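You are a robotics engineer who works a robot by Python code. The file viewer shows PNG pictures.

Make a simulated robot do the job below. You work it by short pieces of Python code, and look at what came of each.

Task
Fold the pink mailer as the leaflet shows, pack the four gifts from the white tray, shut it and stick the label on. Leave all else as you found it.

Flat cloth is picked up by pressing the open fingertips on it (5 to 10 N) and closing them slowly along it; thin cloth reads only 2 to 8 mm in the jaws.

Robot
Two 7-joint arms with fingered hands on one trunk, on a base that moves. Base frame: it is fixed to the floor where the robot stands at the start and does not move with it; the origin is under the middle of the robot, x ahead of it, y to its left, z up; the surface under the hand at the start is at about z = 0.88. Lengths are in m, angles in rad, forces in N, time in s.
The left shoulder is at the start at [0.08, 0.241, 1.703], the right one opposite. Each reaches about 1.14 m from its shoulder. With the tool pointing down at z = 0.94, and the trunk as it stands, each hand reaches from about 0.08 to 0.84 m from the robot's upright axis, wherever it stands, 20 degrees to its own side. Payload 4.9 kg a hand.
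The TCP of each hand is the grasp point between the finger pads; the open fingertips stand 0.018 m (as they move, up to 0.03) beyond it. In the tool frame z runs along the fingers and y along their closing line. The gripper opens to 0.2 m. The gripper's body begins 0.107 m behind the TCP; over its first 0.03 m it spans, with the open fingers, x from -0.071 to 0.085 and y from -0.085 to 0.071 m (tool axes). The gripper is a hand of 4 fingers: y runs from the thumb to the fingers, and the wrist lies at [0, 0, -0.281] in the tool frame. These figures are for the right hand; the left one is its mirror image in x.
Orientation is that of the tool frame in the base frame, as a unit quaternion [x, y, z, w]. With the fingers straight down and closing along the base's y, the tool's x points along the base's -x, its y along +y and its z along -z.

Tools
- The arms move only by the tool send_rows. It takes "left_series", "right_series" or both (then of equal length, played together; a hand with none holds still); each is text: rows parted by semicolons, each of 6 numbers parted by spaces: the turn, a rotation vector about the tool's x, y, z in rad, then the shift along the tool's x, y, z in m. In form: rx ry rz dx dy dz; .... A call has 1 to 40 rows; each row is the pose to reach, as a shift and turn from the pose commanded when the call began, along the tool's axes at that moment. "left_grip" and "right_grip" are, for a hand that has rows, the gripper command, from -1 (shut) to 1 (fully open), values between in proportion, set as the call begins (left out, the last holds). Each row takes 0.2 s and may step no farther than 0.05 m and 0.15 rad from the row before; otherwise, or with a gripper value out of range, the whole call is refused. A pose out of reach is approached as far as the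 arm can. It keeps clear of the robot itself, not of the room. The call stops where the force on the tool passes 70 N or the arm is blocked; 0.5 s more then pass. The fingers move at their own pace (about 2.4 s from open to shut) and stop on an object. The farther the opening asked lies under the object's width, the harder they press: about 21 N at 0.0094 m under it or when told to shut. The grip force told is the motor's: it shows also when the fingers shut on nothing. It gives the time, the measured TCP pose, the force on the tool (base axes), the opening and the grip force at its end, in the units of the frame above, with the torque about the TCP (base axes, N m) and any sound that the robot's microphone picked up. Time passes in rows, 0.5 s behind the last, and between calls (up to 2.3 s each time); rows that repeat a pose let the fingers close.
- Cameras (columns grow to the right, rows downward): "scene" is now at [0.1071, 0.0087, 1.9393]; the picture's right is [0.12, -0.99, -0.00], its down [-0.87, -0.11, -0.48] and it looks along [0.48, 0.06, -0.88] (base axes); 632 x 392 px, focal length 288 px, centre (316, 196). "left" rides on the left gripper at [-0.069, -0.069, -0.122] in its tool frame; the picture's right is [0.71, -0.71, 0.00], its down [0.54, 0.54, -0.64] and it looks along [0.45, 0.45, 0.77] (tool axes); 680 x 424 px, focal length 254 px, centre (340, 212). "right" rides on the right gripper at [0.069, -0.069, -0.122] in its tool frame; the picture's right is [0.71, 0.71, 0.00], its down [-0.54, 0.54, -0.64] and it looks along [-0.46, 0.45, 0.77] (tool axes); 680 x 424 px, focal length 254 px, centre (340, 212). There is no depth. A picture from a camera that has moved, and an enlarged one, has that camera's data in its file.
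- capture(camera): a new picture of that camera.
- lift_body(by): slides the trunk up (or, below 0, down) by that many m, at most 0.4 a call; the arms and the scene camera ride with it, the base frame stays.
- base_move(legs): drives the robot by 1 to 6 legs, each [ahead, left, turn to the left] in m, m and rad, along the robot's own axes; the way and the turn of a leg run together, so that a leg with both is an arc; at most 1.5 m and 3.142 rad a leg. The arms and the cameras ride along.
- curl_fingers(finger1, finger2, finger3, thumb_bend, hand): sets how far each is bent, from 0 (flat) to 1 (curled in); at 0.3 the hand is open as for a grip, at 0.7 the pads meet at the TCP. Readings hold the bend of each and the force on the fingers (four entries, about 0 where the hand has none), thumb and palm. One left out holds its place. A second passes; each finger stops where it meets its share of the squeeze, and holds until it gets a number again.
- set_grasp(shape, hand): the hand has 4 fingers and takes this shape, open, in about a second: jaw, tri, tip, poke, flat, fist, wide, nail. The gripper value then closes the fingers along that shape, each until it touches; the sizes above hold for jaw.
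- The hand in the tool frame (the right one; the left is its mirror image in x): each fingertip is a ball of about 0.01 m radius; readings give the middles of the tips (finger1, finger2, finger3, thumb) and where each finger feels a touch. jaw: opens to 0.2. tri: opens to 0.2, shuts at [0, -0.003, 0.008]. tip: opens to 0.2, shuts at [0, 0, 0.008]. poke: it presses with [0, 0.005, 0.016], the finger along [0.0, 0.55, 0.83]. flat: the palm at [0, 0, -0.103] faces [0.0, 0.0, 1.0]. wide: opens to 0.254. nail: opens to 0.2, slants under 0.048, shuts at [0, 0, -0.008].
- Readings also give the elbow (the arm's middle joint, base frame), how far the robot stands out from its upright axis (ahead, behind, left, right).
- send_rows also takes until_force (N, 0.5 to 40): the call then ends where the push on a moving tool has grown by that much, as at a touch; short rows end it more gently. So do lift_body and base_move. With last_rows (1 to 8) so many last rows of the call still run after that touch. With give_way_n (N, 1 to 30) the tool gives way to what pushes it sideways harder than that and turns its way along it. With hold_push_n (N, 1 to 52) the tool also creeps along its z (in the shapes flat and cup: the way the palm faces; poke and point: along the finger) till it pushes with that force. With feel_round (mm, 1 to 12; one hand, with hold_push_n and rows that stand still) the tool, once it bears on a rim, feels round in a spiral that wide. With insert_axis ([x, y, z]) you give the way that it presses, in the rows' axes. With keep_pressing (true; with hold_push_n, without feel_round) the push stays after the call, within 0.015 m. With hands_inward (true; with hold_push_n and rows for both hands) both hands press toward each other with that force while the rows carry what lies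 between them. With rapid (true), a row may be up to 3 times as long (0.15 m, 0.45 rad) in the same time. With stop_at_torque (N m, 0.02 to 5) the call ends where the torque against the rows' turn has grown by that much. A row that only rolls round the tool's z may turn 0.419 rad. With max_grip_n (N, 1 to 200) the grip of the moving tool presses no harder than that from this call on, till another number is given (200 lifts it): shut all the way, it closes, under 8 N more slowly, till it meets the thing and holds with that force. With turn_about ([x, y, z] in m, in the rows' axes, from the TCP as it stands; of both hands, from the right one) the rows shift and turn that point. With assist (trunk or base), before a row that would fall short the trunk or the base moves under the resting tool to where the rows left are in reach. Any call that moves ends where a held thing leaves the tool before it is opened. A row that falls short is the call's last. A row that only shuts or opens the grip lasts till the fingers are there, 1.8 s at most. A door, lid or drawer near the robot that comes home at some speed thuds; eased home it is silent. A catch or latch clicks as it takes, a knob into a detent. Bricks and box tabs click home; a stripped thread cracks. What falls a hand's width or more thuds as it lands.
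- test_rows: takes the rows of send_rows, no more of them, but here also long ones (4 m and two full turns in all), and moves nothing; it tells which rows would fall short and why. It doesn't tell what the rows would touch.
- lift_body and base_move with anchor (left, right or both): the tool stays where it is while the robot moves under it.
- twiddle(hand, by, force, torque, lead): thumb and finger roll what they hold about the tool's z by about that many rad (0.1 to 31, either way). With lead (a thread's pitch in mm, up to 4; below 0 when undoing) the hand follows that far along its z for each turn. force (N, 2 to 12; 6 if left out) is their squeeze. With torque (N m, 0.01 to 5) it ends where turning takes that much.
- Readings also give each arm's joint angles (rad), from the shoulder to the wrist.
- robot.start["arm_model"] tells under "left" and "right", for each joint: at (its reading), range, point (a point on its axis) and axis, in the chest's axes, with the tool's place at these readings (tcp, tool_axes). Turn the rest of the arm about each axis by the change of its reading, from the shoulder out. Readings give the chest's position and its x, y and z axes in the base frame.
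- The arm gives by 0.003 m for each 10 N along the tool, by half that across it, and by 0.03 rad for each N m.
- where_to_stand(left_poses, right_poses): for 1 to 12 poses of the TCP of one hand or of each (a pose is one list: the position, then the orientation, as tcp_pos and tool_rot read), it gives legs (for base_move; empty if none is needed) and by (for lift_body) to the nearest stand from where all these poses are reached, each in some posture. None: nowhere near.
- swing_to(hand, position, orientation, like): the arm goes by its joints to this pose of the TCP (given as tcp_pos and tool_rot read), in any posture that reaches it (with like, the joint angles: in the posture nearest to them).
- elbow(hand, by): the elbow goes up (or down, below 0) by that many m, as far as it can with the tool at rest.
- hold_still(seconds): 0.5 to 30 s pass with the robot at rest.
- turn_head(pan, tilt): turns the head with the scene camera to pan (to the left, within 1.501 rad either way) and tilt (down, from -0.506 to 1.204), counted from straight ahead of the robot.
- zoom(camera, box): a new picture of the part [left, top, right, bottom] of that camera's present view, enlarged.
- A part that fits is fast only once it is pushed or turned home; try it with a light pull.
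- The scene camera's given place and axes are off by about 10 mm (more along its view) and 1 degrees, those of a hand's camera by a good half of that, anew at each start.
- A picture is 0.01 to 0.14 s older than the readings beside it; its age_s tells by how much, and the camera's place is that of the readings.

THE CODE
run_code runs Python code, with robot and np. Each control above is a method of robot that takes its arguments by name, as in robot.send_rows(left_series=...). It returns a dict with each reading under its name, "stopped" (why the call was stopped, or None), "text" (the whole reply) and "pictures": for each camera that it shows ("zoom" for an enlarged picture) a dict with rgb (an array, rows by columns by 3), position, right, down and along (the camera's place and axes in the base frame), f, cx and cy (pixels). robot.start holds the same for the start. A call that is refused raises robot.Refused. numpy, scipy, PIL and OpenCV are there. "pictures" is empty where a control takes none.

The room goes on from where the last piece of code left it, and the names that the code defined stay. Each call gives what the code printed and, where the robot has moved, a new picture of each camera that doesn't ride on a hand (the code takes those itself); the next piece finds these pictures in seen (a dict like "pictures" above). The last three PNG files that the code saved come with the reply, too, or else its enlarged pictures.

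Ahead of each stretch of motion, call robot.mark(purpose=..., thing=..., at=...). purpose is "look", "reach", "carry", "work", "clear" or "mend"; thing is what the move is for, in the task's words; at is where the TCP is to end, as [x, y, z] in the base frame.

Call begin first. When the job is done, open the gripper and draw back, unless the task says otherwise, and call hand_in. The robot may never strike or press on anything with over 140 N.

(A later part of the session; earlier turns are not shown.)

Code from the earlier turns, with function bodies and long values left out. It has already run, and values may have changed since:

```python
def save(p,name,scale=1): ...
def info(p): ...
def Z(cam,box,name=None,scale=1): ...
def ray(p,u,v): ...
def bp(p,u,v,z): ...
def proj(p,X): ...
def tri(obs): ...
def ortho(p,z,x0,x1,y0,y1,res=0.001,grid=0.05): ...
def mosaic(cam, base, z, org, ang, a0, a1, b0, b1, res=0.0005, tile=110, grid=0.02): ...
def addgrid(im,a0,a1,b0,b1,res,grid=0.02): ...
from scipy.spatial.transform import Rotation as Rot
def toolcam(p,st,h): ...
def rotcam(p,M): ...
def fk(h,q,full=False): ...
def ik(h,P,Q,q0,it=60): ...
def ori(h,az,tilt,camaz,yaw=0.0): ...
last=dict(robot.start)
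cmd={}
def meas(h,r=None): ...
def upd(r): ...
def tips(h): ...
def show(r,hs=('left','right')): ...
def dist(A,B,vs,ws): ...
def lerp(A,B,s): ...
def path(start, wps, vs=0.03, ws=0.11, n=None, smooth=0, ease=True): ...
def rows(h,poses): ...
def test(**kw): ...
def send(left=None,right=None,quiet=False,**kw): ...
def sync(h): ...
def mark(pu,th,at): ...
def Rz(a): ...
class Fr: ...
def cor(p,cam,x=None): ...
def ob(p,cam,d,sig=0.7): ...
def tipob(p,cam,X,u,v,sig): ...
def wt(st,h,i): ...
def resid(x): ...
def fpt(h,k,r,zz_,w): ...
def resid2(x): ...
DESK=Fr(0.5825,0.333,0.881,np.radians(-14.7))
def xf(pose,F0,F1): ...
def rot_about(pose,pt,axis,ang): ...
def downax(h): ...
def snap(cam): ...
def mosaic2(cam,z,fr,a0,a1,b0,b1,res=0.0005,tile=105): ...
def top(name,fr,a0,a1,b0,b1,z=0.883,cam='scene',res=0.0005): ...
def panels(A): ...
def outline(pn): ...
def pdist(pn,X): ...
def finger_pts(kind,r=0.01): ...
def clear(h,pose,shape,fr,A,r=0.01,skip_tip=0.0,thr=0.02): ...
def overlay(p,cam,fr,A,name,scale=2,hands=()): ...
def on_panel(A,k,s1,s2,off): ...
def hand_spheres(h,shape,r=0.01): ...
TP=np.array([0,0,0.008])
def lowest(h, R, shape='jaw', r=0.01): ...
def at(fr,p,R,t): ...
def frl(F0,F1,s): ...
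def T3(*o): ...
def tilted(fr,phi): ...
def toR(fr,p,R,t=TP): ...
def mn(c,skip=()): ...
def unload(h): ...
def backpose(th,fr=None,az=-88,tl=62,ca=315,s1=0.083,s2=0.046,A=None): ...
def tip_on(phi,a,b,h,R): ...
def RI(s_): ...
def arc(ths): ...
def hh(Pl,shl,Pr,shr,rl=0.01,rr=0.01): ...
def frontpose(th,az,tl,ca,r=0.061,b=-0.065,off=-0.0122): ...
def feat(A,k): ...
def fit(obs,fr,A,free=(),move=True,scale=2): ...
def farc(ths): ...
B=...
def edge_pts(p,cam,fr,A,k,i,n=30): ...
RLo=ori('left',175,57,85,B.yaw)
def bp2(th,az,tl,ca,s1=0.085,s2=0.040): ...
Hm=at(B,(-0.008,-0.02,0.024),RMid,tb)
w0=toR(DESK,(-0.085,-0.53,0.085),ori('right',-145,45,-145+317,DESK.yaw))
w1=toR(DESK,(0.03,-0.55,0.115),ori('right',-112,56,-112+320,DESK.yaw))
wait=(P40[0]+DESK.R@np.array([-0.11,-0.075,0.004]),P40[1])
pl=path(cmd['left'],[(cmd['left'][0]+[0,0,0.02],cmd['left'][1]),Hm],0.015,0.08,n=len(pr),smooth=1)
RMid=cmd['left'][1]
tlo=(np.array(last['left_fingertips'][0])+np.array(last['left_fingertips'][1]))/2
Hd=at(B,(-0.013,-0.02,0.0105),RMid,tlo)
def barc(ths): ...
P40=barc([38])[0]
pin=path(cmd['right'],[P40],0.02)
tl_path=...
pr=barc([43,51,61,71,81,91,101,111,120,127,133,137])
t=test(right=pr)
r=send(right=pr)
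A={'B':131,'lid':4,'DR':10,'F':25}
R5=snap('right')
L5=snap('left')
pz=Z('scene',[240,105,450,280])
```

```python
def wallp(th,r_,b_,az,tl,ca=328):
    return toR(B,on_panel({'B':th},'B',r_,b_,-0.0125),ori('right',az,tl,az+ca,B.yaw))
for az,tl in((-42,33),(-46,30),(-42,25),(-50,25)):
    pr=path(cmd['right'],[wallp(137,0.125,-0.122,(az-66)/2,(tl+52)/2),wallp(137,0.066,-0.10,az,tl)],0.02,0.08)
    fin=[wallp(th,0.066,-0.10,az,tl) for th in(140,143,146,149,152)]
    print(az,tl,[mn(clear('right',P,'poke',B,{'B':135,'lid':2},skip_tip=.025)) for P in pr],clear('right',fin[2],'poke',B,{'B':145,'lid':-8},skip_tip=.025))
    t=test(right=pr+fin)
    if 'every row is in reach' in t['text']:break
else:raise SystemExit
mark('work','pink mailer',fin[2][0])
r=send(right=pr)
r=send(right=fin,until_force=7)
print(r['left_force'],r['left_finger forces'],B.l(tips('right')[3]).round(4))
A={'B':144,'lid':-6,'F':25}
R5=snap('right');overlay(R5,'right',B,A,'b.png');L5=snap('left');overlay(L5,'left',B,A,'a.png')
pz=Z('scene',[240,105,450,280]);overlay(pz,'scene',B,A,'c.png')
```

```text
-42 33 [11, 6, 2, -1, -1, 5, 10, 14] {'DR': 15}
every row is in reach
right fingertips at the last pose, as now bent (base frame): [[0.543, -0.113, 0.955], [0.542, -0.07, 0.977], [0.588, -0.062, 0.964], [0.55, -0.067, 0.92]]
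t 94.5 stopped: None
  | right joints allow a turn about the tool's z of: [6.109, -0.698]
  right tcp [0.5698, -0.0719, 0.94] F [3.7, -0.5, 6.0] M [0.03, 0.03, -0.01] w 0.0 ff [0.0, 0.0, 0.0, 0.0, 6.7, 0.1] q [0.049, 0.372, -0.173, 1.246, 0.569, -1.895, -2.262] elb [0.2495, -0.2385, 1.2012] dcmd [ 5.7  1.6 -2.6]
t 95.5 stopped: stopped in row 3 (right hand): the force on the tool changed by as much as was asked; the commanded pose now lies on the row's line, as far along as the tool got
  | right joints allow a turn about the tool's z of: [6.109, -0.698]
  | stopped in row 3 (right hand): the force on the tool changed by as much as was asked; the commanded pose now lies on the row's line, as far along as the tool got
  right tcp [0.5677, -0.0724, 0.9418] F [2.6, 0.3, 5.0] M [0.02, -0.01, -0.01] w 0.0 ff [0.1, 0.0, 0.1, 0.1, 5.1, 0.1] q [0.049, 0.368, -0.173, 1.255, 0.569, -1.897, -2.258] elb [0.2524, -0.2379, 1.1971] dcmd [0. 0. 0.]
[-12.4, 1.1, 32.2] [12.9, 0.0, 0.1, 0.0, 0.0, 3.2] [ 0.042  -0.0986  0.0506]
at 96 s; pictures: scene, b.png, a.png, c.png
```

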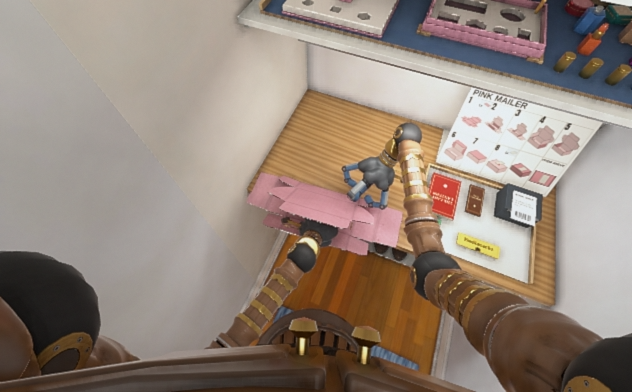

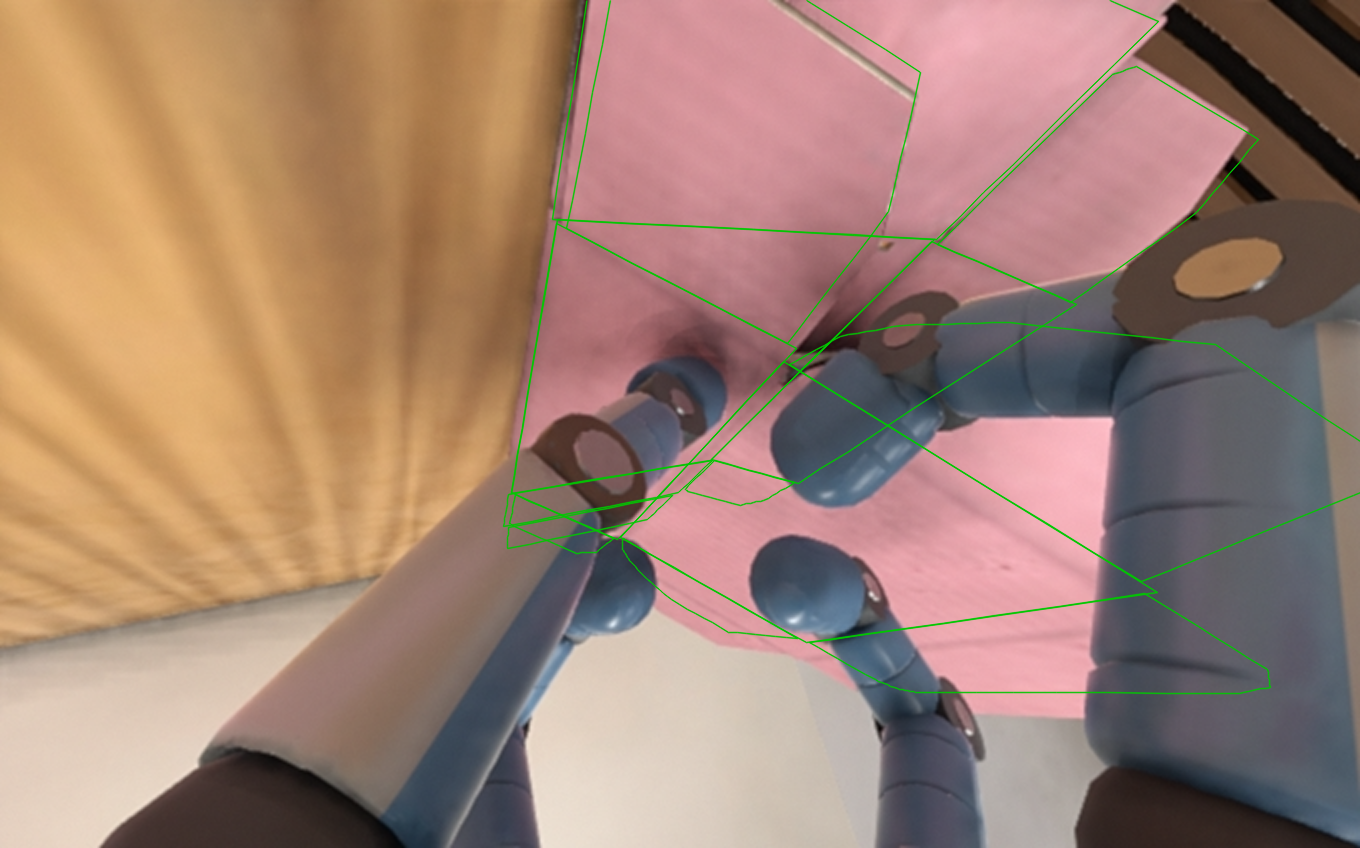

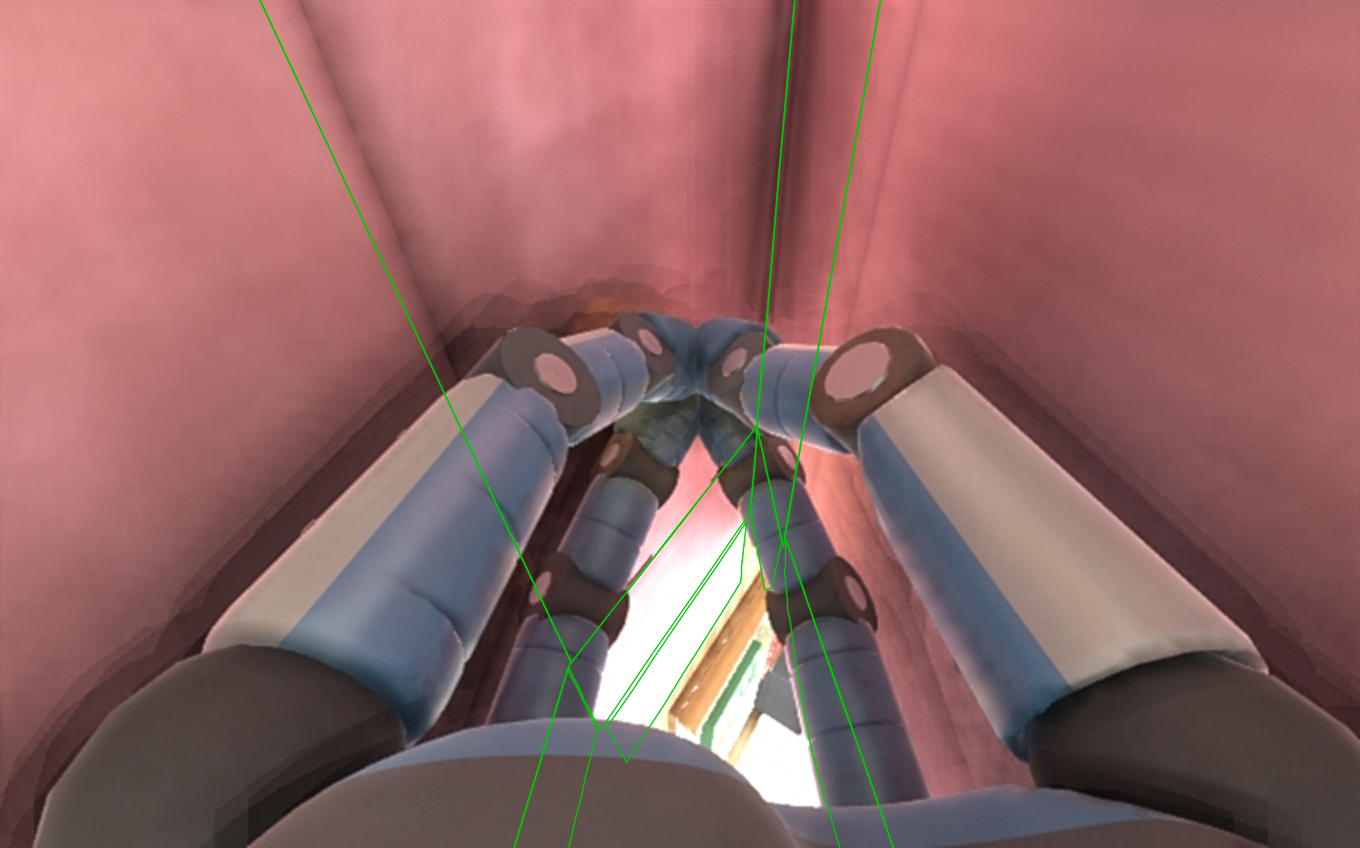

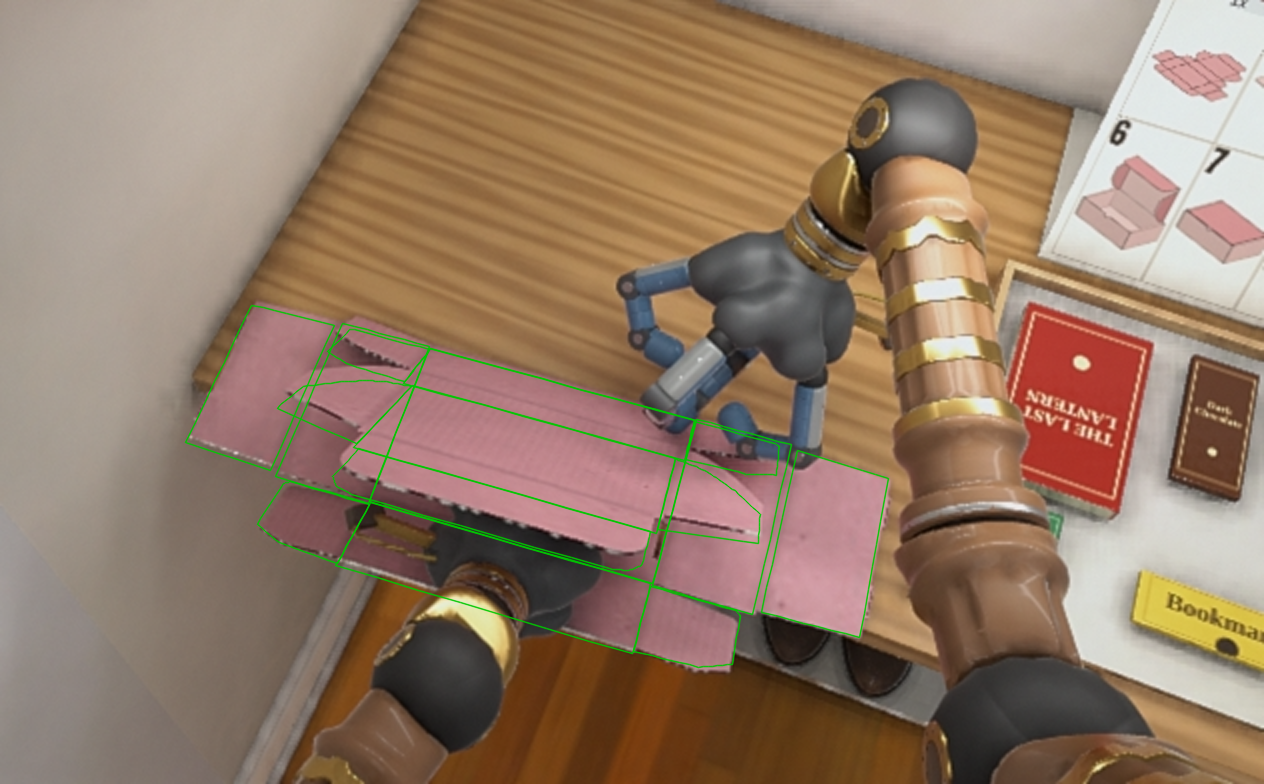

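```python
nrm=B.R@np.array([-0.64,0,-0.77])
P=(cmd['right'][0]+nrm*0.0025,cmd['right'][1])
mark('work','pink mailer',P[0])
r=send(right=[P])
r=upd(robot.hold_still(seconds=5));print(r['right_force'],r['right_finger forces'])
# release along the arc; the hand stays behind the lid's plane
def relp(th):
    return wallp(th,0.064,np.interp(th,[80,140],[-0.112,-0.10]),np.interp(th,[80,140],[-40,-42]),np.interp(th,[80,110,140],[58,48,33]),np.interp(th,[80,140],[310,328]))
ths=[134,125,115,105,96,88,81,75]
pr=[relp(t_) for t_ in ths]
print([mn(clear('right',P,'poke',B,{'B':max(t_,78),'BR':-8},skip_tip=.025)) for P,t_ in zip(pr,ths)])
t=test(right=pr)
```

```text
t 96.2 stopped: None
  | right joints allow a turn about the tool's z of: [6.109, -0.698]
  right tcp [0.5691, -0.0725, 0.9412] F [5.0, -1.4, 5.0] M [-0.03, -0.04, 0.0] w 0.0 ff [0.0, 0.0, 0.0, 0.0, 7.4, 0.0] q [0.051, 0.368, -0.173, 1.253, 0.567, -1.894, -2.26] elb [0.2524, -0.2379, 1.1971] dcmd [ 3.  -0.4  1.3]
[6.3, -1.3, 3.8] [0.1, 0.0, 0.0, 0.0, 6.6, 0.1]
[13, 11, 9, 7, 4, -2, -8, -10]
right hand would fall short: row 6, 7, 8 (row 6: the arm is stretched; short by 0.005 m and 0.035 rad; the last pose is in reach with the trunk moved by -0.2 m; with assist the robot looks for a place from which the rows are in reach)
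right fingertips at the last pose, as now bent (base frame): [[0.623, -0.145, 0.966], [0.642, -0.108, 0.992], [0.678, -0.104, 0.962], [0.625, -0.094, 0.939]]
at 101 s; pictures: scene
```

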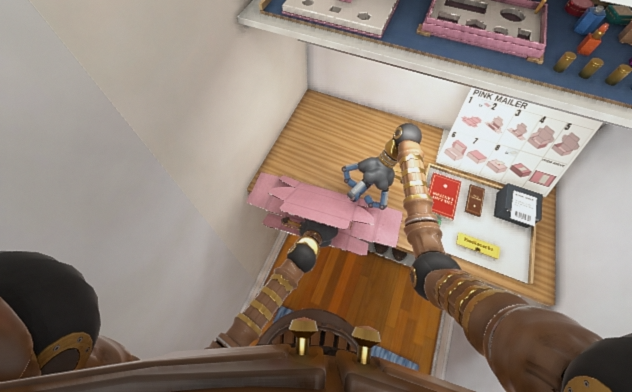

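```python
import itertools
def shoulder(h):
    c=np.array(last['chest position']);ax=np.array(last['chest axes']);return c+0.0757*ax[0]+(0.241 if h=='left' else -0.241)*ax[1]
def dp(h,shape,stages,grid,fr=None,R0=None,t=TP,skip=(),cap=12,lam=12,other=None,r=0.01,skip_tip=0.025,maxstep=0.5):
    fr=fr or B;Rs=[ori(h,az,tl,az+ca,fr.yaw) for az,tl,ca in grid];Q=Rot.from_matrix(np.array(Rs)).as_quat()
    Dm=2*np.arccos(np.clip(np.abs(Q@Q.T),0,1));T_=lam*(Dm/0.3)**2*0.3+1e3*(Dm>maxstep);sh=shoulder(h)
    cost=np.zeros(len(grid)) if R0 is None else (lambda d:lam*(d/0.3)**2*0.3+1e3*(d>maxstep))(2*np.arccos(np.clip(np.abs(Q@Rot.from_matrix(R0).as_quat()),0,1)))
    back=[];CL=[]
    for i,(p,A) in enumerate(stages):
        cl=[]
        for R in Rs:
            P=toR(fr,p,R,t)
            if np.linalg.norm(P[0]-R[:,2]*0.281-sh)>0.838:cl.append(-60);continue
            c=clear(h,P,shape,fr,A,r=r,skip_tip=skip_tip,thr=cap/1000+.002);v=mn(c,skip)
            hard=min([c[k] for k in('desk','tray','lwall','rwall','shelf') if k in c]+[99])
            if other:hard=min(hard,(hh(other[0],other[1],P,shape) if h=='right' else hh(P,shape,other[0],other[1]))-5)
            cl.append(min(v,hard if hard>6 else 3*hard-12))
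        cl=np.array(cl);CL.append(cl);c=np.maximum(cap-cl,0)**2/cap
        if i:
            M=cost[:,None]+T_;back.append(M.argmin(0));cost=M.min(0)+c
        else:cost=cost+c
    j=cost.argmin();idx=[j]
    for b_ in back[::-1]:j=b_[j];idx.append(j)
    idx=idx[::-1];print([(grid[j],int(CL[i][j])) for i,j in enumerate(idx)])
    return [toR(fr,stages[i][0],Rs[j],t) for i,j in enumerate(idx)]
grid=list(itertools.product(range(-160,-34,12),(25,35,45,55,65,73),(285,300,315,330,345)))
stg=[]
for th,b_,r_ in((130,-0.102,.064),(115,-0.115,.060),(100,-0.135,.055),(87,-0.155,.05),(76,-0.168,.048)):
    A={'B':th,'BR':-8};stg.append((on_panel(A,'B',r_,b_,-0.0135-0.13*max(0,-b_-0.1175)),A))
for ps in(15,40,65,90,115,138):
    A={'B':80,'BR':ps};stg.append((on_panel(A,'BR',0.055,0.047,-0.012),A))
PP=dp('right','poke',stg,grid,R0=cmd['right'][1])
t=test(right=PP)
```

```text
[((-40, 45, 315), 13), ((-52, 45, 315), 7), ((-52, 45, 300), 12), ((-52, 45, 285), 7), ((-64, 55, 285), 4), ((-76, 65, 285), 11), ((-88, 65, 300), 9), ((-100, 65, 300), 30), ((-100, 65, 300), 30), ((-100, 65, 300), 30), ((-100, 65, 300), 8)]
every row is in reach
right fingertips at the last pose, as now bent (base frame): [[0.521, -0.08, 0.963], [0.565, -0.085, 0.985], [0.581, -0.111, 0.947], [0.566, -0.056, 0.935]]
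at 101 s; pictures: scene
```

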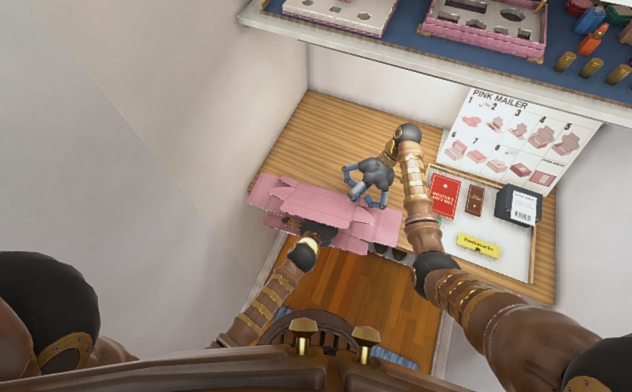

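```python
cmd['right']=unload('right')
pr=path(cmd['right'],PP[:5],0.016,0.1,smooth=1)
mark('clear','pink mailer',pr[-1][0])
r=send(right=pr);sync('right')
RUp=ori('left',150,14,85,B.yaw);Rc=meas('left')[1];cmd['left']=meas('left')
p_t=B.l(cmd['left'][0]+Rc@tlo)
tl_path=[at(B,p_t,lerp((p_t,Rc),(p_t,RUp),s_)[1],tlo) for s_ in(0.06,0.2,0.35,0.5,0.65,0.8,0.93,1,1)]
mark('work','pink mailer',tl_path[-1][0])
r=send(left=tl_path,hold_push_n=22,insert_axis=downax('left'),keep_pressing=True)
print(B.l(tips('left')).round(4),r['right_finger forces'])
A={'B':76,'F':70,'BR':-8,'BL':-8,'FR':-8,'FL':-8}
R5=snap('right');overlay(R5,'right',B,A,'b.png');L5=snap('left');overlay(L5,'left',B,A,'a.png')
pz=Z('scene',[240,105,450,280]);overlay(pz,'scene',B,A,'c.png')
```

```text
t 105.5 stopped: None
  | right joints allow a turn about the tool's z of: [4.887, -1.396]
  right tcp [0.6182, -0.1555, 0.9276] F [0.6, -0.3, 0.4] M [0.01, 0.01, 0.02] w 0.0 ff [0.0, 0.0, 0.0, 0.0, 0.1, 0.1] q [0.159, 0.527, 0.138, 0.777, 0.744, -1.829, -1.59] elb [0.3108, -0.2821, 1.2368] dcmd [-3.5 -0.3 -0.5]
t 107.7 stopped: None
  | left joints allow a turn about the tool's z of: [0.698, -5.061]
  left tcp [0.5362, 0.016, 0.9044] F [5.2, -0.1, 31.5] M [-0.09, 0.01, -0.03] w 0.0 ff [0.0, 0.0, 0.1, 0.1, 0.0, 0.0] q [-0.332, 0.019, -0.075, 1.696, 0.082, -1.456, -2.211] elb [0.0978, 0.2287, 1.1564] dcmd [0. 0. 0.]
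[[-0.0046 -0.0139  0.0123]
 [-0.005  -0.0271  0.0137]
 [ 0.0074 -0.0268  0.0162]
 [ 0.0074 -0.0138  0.0141]] [0.0, 0.0, 0.1, 0.1, 0.1, 0.0]
at 108 s; pictures: scene, b.png, a.png, c.png
```

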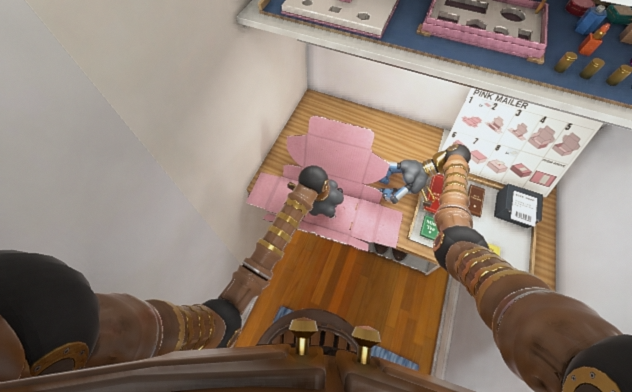

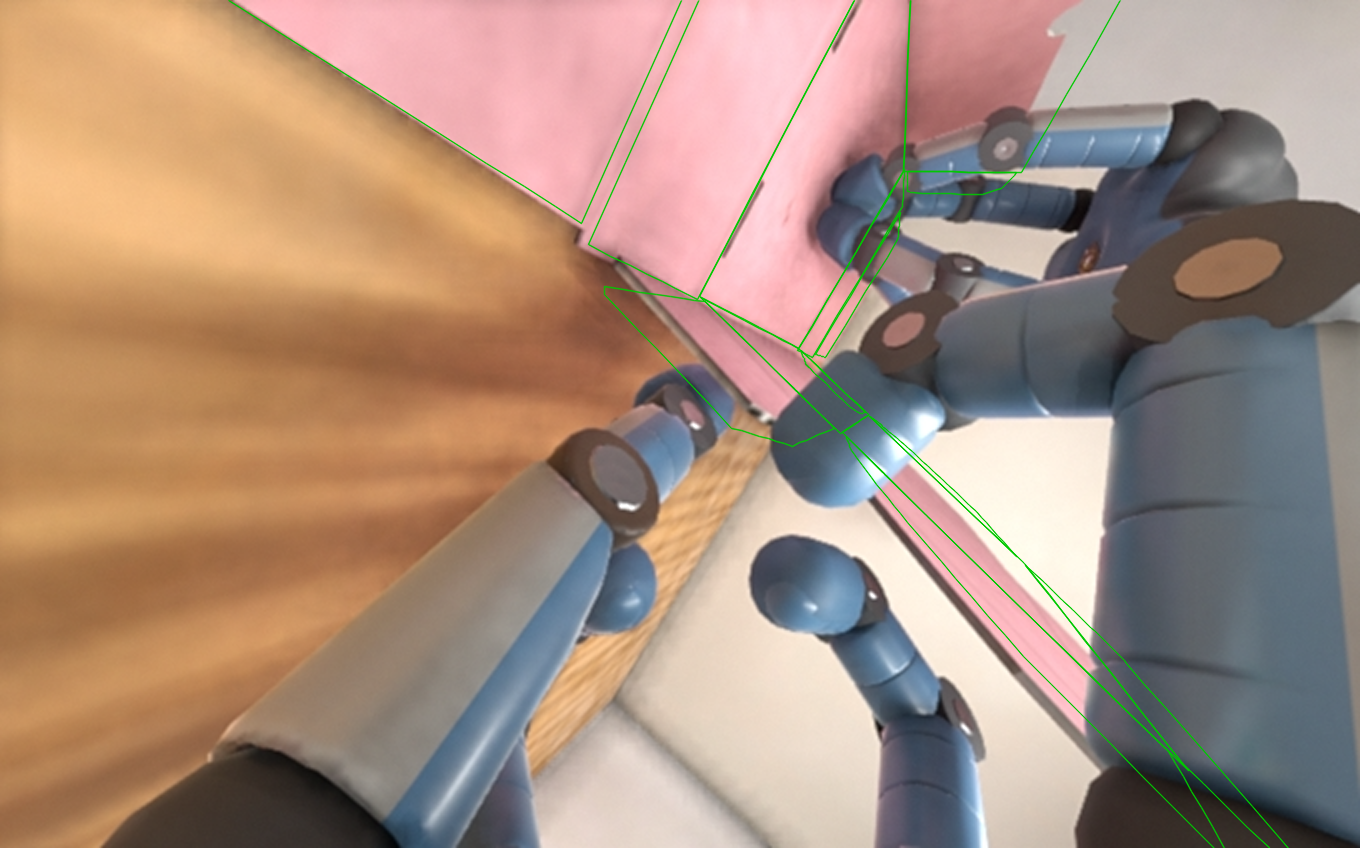

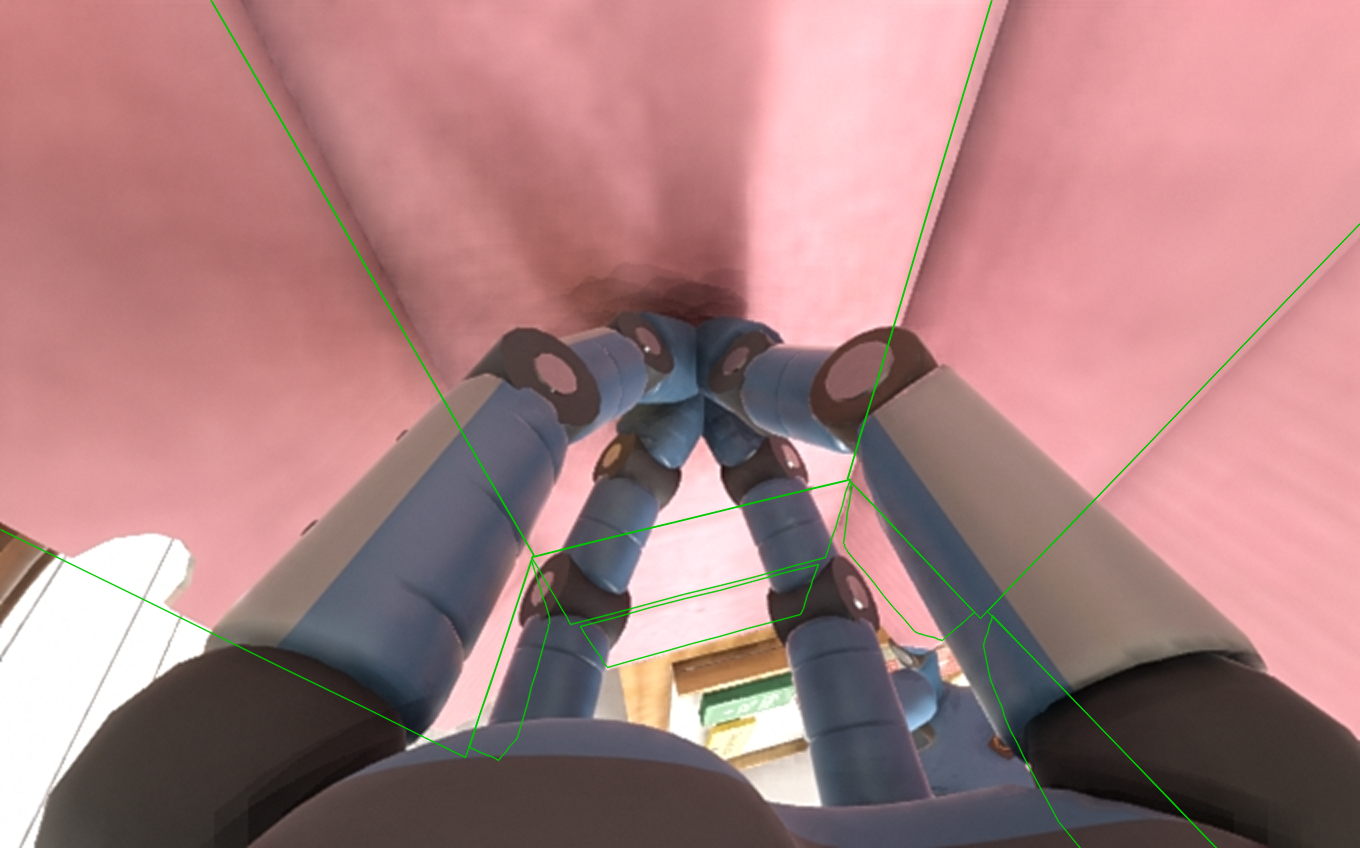

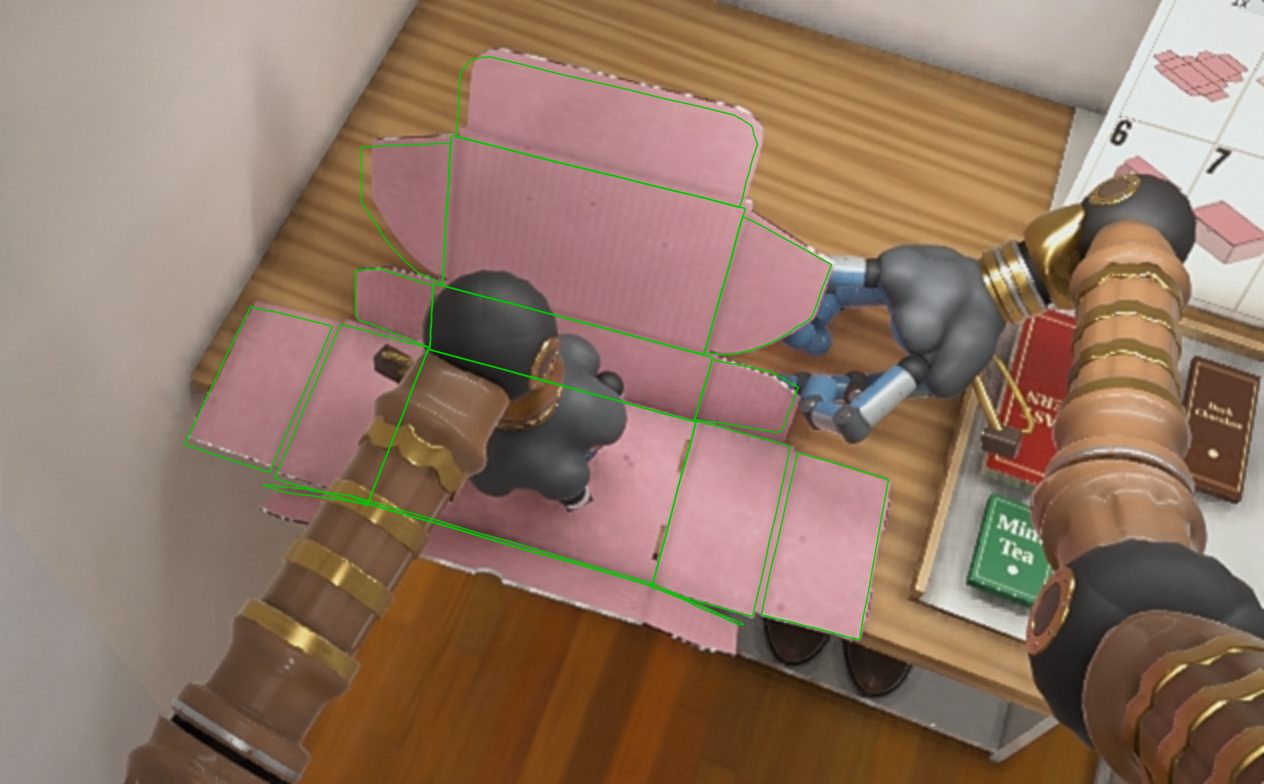

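```python
B,A=fit([(pz,'scene',{'sRB':(683,456),'sRF':(660,542),('RI',2):(889,479),('RI',1):(861,638),('LI',2):(254,302),('lid',1):(752,202),('DR',5):(831,262),('DL',5):(374,139),('F',1):(643,622),('B',1):(713,358)})],B,{'B':74,'F':50,'lid':0},['B','F','lid'])
print(B.l(tips('right')[3]).round(4))
stg=[]
for ps in(0,15,35,58,80,102,122,140):
    th=74+(14*np.cos(np.radians(ps)) if ps>10 else 2)
    A={'B':th,'BR':ps,'F':50};stg.append((on_panel(A,'BR',0.057,np.interp(ps,[0,90],[0.046,0.036]),-0.0118),A))
grid=list(itertools.product(range(-148,-50,12),(35,45,55,63,70),(270,285,300,315,330)))
PP=dp('right','poke',stg,grid,R0=cmd['right'][1],other=(meas('left'),'jaw'))
print([B.l(P[0]+P[1]@TP).round(3).tolist() for P in PP])
pr=path(cmd['right'],PP,0.014,0.1,smooth=1);print(len(pr))
t=test(right=pr)
```

```text
fit [ 0.0393 -0.3003  0.0015] yaw 4.6 {'B': 78.9, 'F': 46.9, 'lid': -7.2} rms 0.81
[ 0.1042 -0.1662  0.0392]
[((-64, 55, 285), 9), ((-76, 63, 285), 12), ((-100, 63, 285), 9), ((-112, 63, 285), 14), ((-112, 63, 285), 30), ((-112, 63, 285), 30), ((-112, 63, 285), 25), ((-112, 63, 285), 10)]
[[0.099, -0.174, 0.041], [0.075, -0.176, 0.044], [0.057, -0.171, 0.043], [0.041, -0.158, 0.045], [0.033, -0.139, 0.048], [0.033, -0.117, 0.052], [0.041, -0.097, 0.054], [0.052, -0.081, 0.052]]
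17
every row is in reach
right fingertips at the last pose, as now bent (base frame): [[0.538, -0.069, 0.971], [0.581, -0.089, 0.982], [0.58, -0.114, 0.941], [0.581, -0.057, 0.935]]
at 108 s; pictures: scene
```

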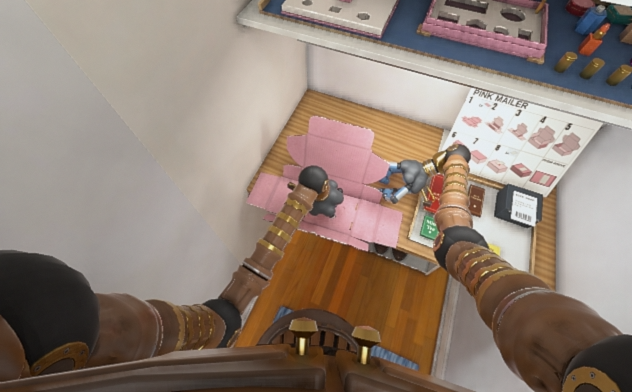

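```python
stg=[]
for ps in(0,15,35,58,80,102,122,138):
    th=min(91,79+(14*np.cos(np.radians(ps)) if ps>10 else 2))
    A={'B':th,'BR':ps,'F':47,'lid':-7};stg.append((on_panel(A,'BR',0.057,np.interp(ps,[0,90],[0.046,0.038]),-0.0118),A))
print(clear('left',meas('left'),'jaw',B,A))
PP=dp('right','poke',stg,grid,R0=cmd['right'][1],other=(meas('left'),'jaw'))
pr=path(cmd['right'],PP,0.014,0.1,smooth=1)
t=test(right=pr);assert 'every row is in reach' in t['text']
mark('work','pink mailer',pr[-1][0])
r=send(right=pr);print([l for l in r['text'].split('\n') if 'touch' in l])
R5=snap('right');overlay(R5,'right',B,A,'b.png');L5=snap('left');overlay(L5,'left',B,A,'a.png')
pz=Z('scene',[290,150,420,260]);overlay(pz,'scene',B,A,'c.png')
```

```text
{'base': 0, 'desk': 1}
[((-64, 55, 285), 10), ((-76, 63, 285), 12), ((-88, 63, 285), 6), ((-100, 63, 300), 30), ((-112, 63, 300), 30), ((-112, 63, 300), 30), ((-112, 63, 300), 30), ((-112, 63, 300), 22)]
every row is in reach
right fingertips at the last pose, as now bent (base frame): [[0.528, -0.071, 0.964], [0.57, -0.084, 0.985], [0.579, -0.114, 0.948], [0.576, -0.057, 0.935]]
t 111.3 stopped: None
  | right joints allow a turn about the tool's z of: [4.189, -1.745]
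  right tcp [0.5718, -0.0638, 0.9379] F [-0.1, -0.4, 0.8] M [-0.01, 0.01, 0.01] w 0.0 ff [0.0, 0.0, 0.1, 0.0, 0.6, 0.0] q [-0.033, -0.127, 0.12, 1.585, 1.114, -1.101, -1.189] elb [0.0359, -0.2413, 1.1543] dcmd [-0.1 -0.4  0. ]
['right_touch: [-, -, -, [-0.0055, -0.0009, 0.0206]]']
at 111 s; pictures: scene, b.png, a.png, c.png
```

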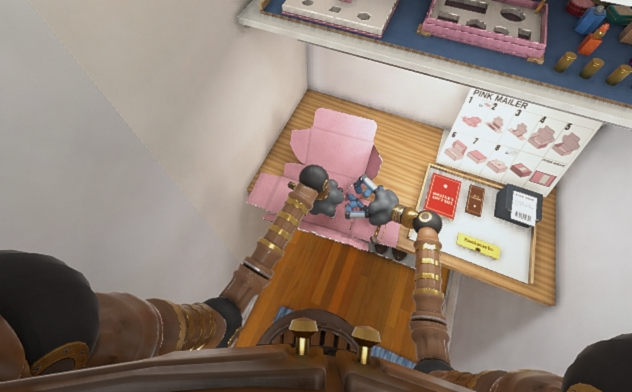

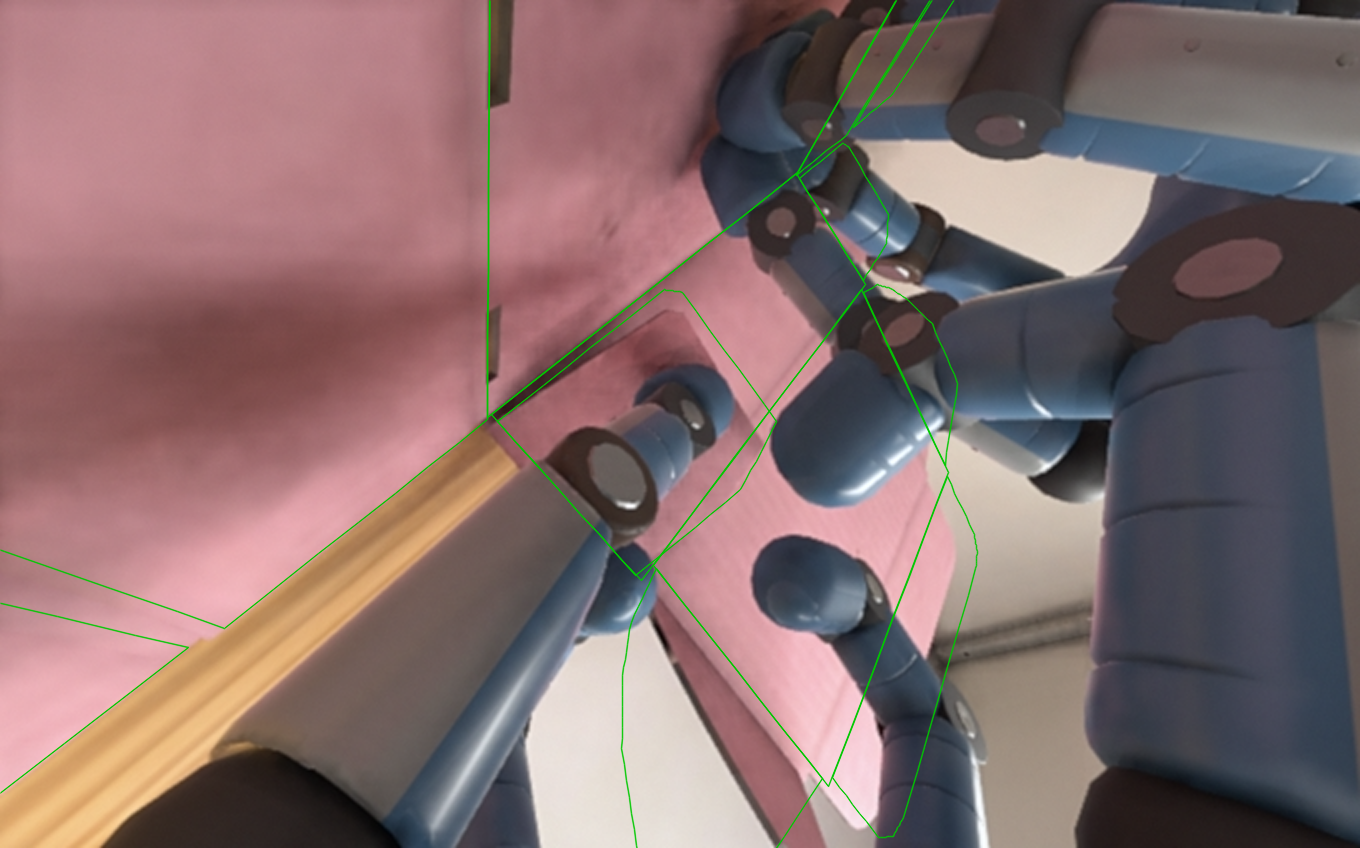

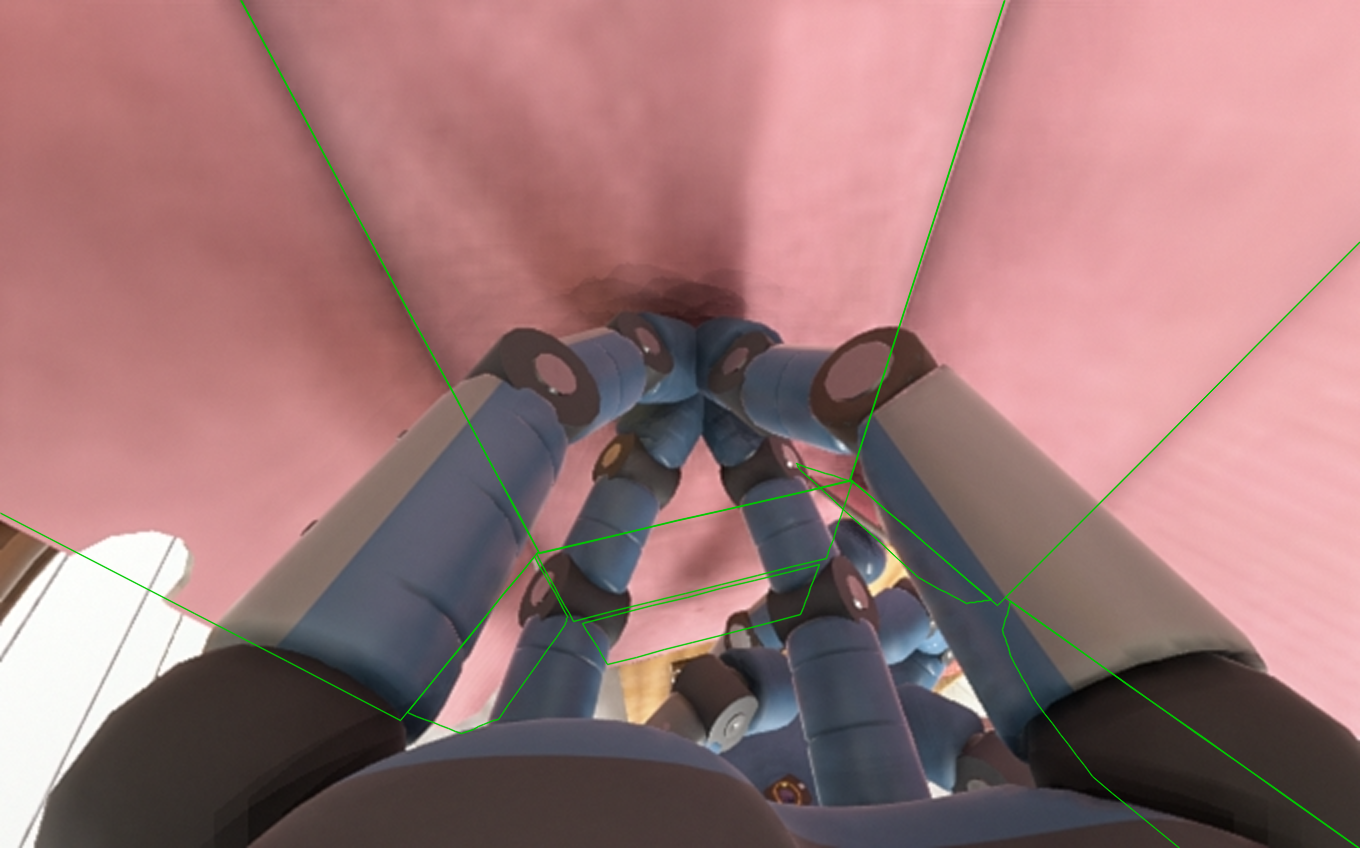

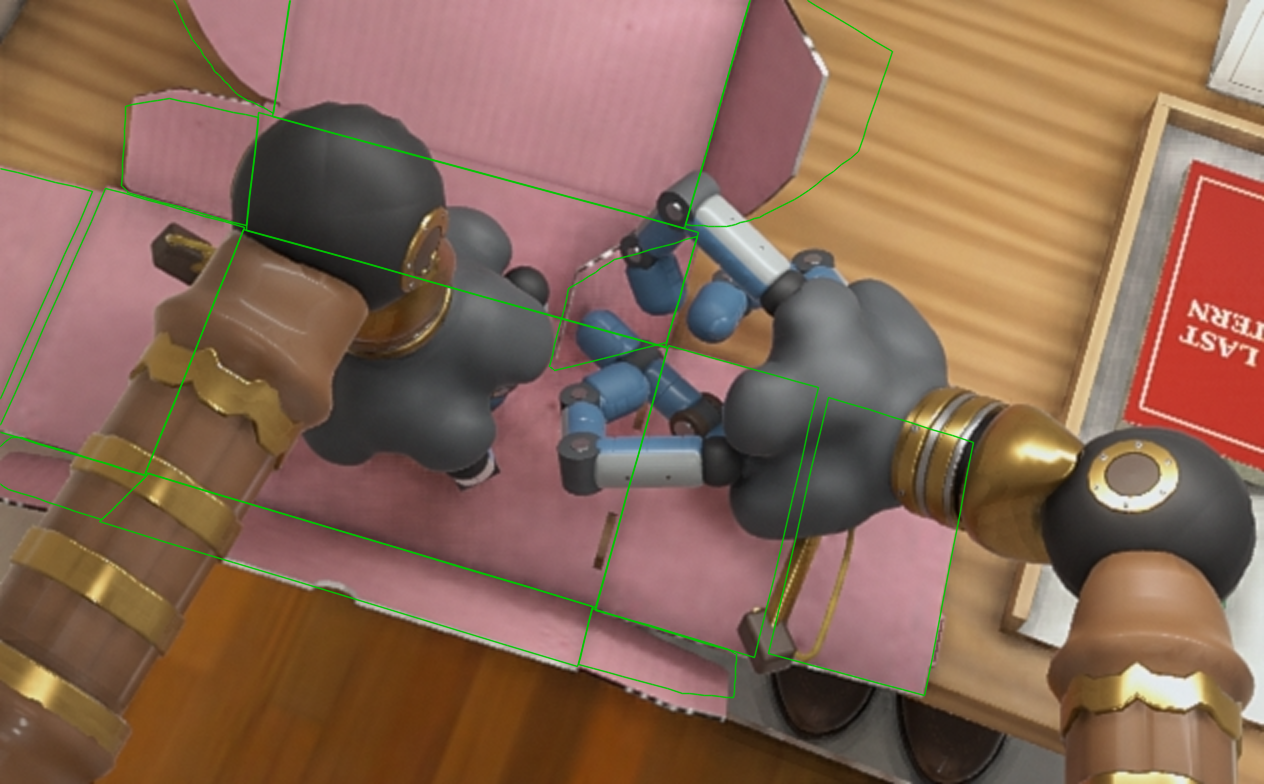

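```python
_,A=fit([(pz,'scene',{('DR',5):(826,72),('DR',4):(795,176),('B',2):(275,103)})],B,{'B':72,'lid':-7,'DR':50,'BR':138,'F':47},['DR','B'],move=False)
def chk(h,poses,shape,A,fr=None,start=None,skip=(),**kw):
    P=[start or cmd[h]]+list(poses);o=[]
    for a_,b_ in zip(P[:-1],P[1:]):
        w=min((min([(v,k) for k,v in clear(h,lerp(a_,b_,s_),shape,fr or B,A,thr=0.03,**kw).items() if k not in skip]+[(30,'')]) for s_ in(.25,.5,.75,1)))
        o.append('%d%s'%w)
    print(h,' '.join(o))
def farc(ths,az0=-165,b=-0.06):
    out=[]
    for th in ths:
        az=np.interp(th,[0,90,150],[az0,az0,-155]);tl=np.interp(th,[0,15,60,130,175],[46,47,40,26,20])
        out.append(toR(B,on_panel({'F':th},'F',0.060,b,-0.0115),ori('right',az,tl,az+315,B.yaw)))
    return out
def RP(p,az,tl,ca=315):return toR(B,p,ori('right',az,tl,az+ca,B.yaw))
way=[RP((0.02,-0.105,0.055),-118,61,302),RP((-0.02,-0.135,0.07),-128,56,306),RP((-0.075,-0.13,0.095),-142,48,310),RP((-0.135,-0.10,0.085),-155,43),RP((-0.158,-0.07,0.05),-163,42),farc([40])[0]]
pr=path(cmd['right'],way,0.025,0.1,smooth=1)
A2=dict(A,B=79,BR=75)
chk('right',pr,'poke',A2)
RH3=ori('left',95,12,95,B.yaw);t3=lowest('left',RH3);H3=at(B,(0.034,0.045,0.0105),RH3,t3)
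print(clear('left',H3,'jaw',B,dict(A2,F=141)),[hh(H3,'jaw',P,'poke') for P in farc([90,120,141])],[clear('right',P,'poke',B,dict(A2,F=t_),skip_tip=.02) for P,t_ in zip(farc([90,120,141]),[90,120,141])])
t=test(right=pr+farc([60,90,120,141]))
```

```text
fit [ 0.0393 -0.3003  0.0015] yaw 4.6 {'DR': 53.4, 'B': 65.5} rms 2.30
right -10BR -5BR 4BR 12BR 27BR 30 30 30 19F 10F 6F 6F 8F 2F
{'base': -2, 'F': 3, 'B': 5, 'lid': 5, 'DL': 17, 'desk': 0} [62, 40, 29] [{'F': 13, 'FR': 14}, {'F': 20}, {}]
every row is in reach
right fingertips at the last pose, as now bent (base frame): [[0.47, 0.009, 0.971], [0.51, -0.017, 0.985], [0.486, -0.058, 0.972], [0.497, -0.02, 0.929]]
at 111 s; pictures: scene
```

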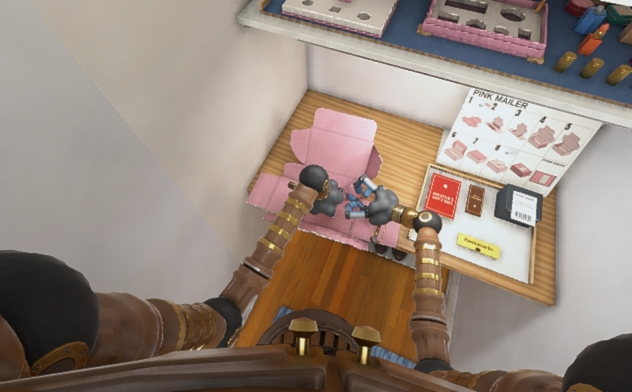

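```python
cmd['left']=unload('left')
Lup=(meas('left')[0]+[0,0,0.012],meas('left')[1]);H3h=(H3[0]+[0,0,0.012],H3[1])
pl=[cmd['left']]*4+path(cmd['left'],[Lup,H3h,H3],0.015,0.1,n=len(pr)-4,smooth=1)
chk('left',pl,'jaw',A2)
mark('reach','pink mailer',pr[-1][0])
r=send(left=pl,right=pr);sync('right')
mark('work','pink mailer',cmd['left'][0])
r=send(left=[cmd['left']]*3,hold_push_n=32,insert_axis=downax('left'),keep_pressing=True)
print(B.l(tips('left')).round(4),B.l(tips('right')[3]).round(4))
R5=snap('right');overlay(R5,'right',B,A2,'b.png');L5=snap('left');overlay(L5,'left',B,A2,'a.png')
pz=Z('scene',[240,105,450,280]);overlay(pz,'scene',B,A2,'c.png')
```

```text
left -9base -9base -9base -9base -7base 0base 7base 11base 11base 11base 11base 9base 4base -2base
t 117.0 stopped: None
  | left joints allow a turn about the tool's z of: [0.873, -5.411]
  | right joints allow a turn about the tool's z of: [0.0, -4.363]
  left tcp [0.5822, 0.065, 0.9033] F [-4.6, -1.3, 19.8] M [0.06, 0.1, 0.0] w 0.0 ff [0.0, 0.0, 0.0, 0.0, 0.1, 0.1] q [-0.239, 0.223, 0.014, 1.452, 0.206, -1.658, -2.203] elb [0.1869, 0.215, 1.1772] dcmd [-3.  -0.6  1. ]
  right tcp [0.4007, -0.0038, 0.9171] F [-1.6, -0.1, 1.3] M [-0.06, -0.03, -0.06] w 0.0 ff [0.0, 0.2, 1.5, 0.0, 0.0, 0.0] q [-0.115, -0.511, -0.459, 1.957, -0.635, -0.838, 0.627] elb [-0.1331, -0.2398, 1.1949] dcmd [ 0.2  0.3 -0.2]
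t 117.8 stopped: None
  | left joints allow a turn about the tool's z of: [0.873, -5.411]
  left tcp [0.5818, 0.0662, 0.9032] F [-7.2, -0.6, 31.7] M [0.17, 0.2, -0.03] w 0.0 ff [60.0, 0.1, 0.0, 0.0, 0.0, 0.0] q [-0.237, 0.225, 0.012, 1.449, 0.204, -1.656, -2.204] elb [0.1898, 0.213, 1.1763] dcmd [0. 0. 0.]
[[0.0233 0.0422 0.0124]
 [0.026  0.0287 0.0137]
 [0.0394 0.0315 0.0138]
 [0.0363 0.043  0.0125]] [-0.1303 -0.0594  0.0293]
at 118 s; pictures: scene, b.png, a.png, c.png
```

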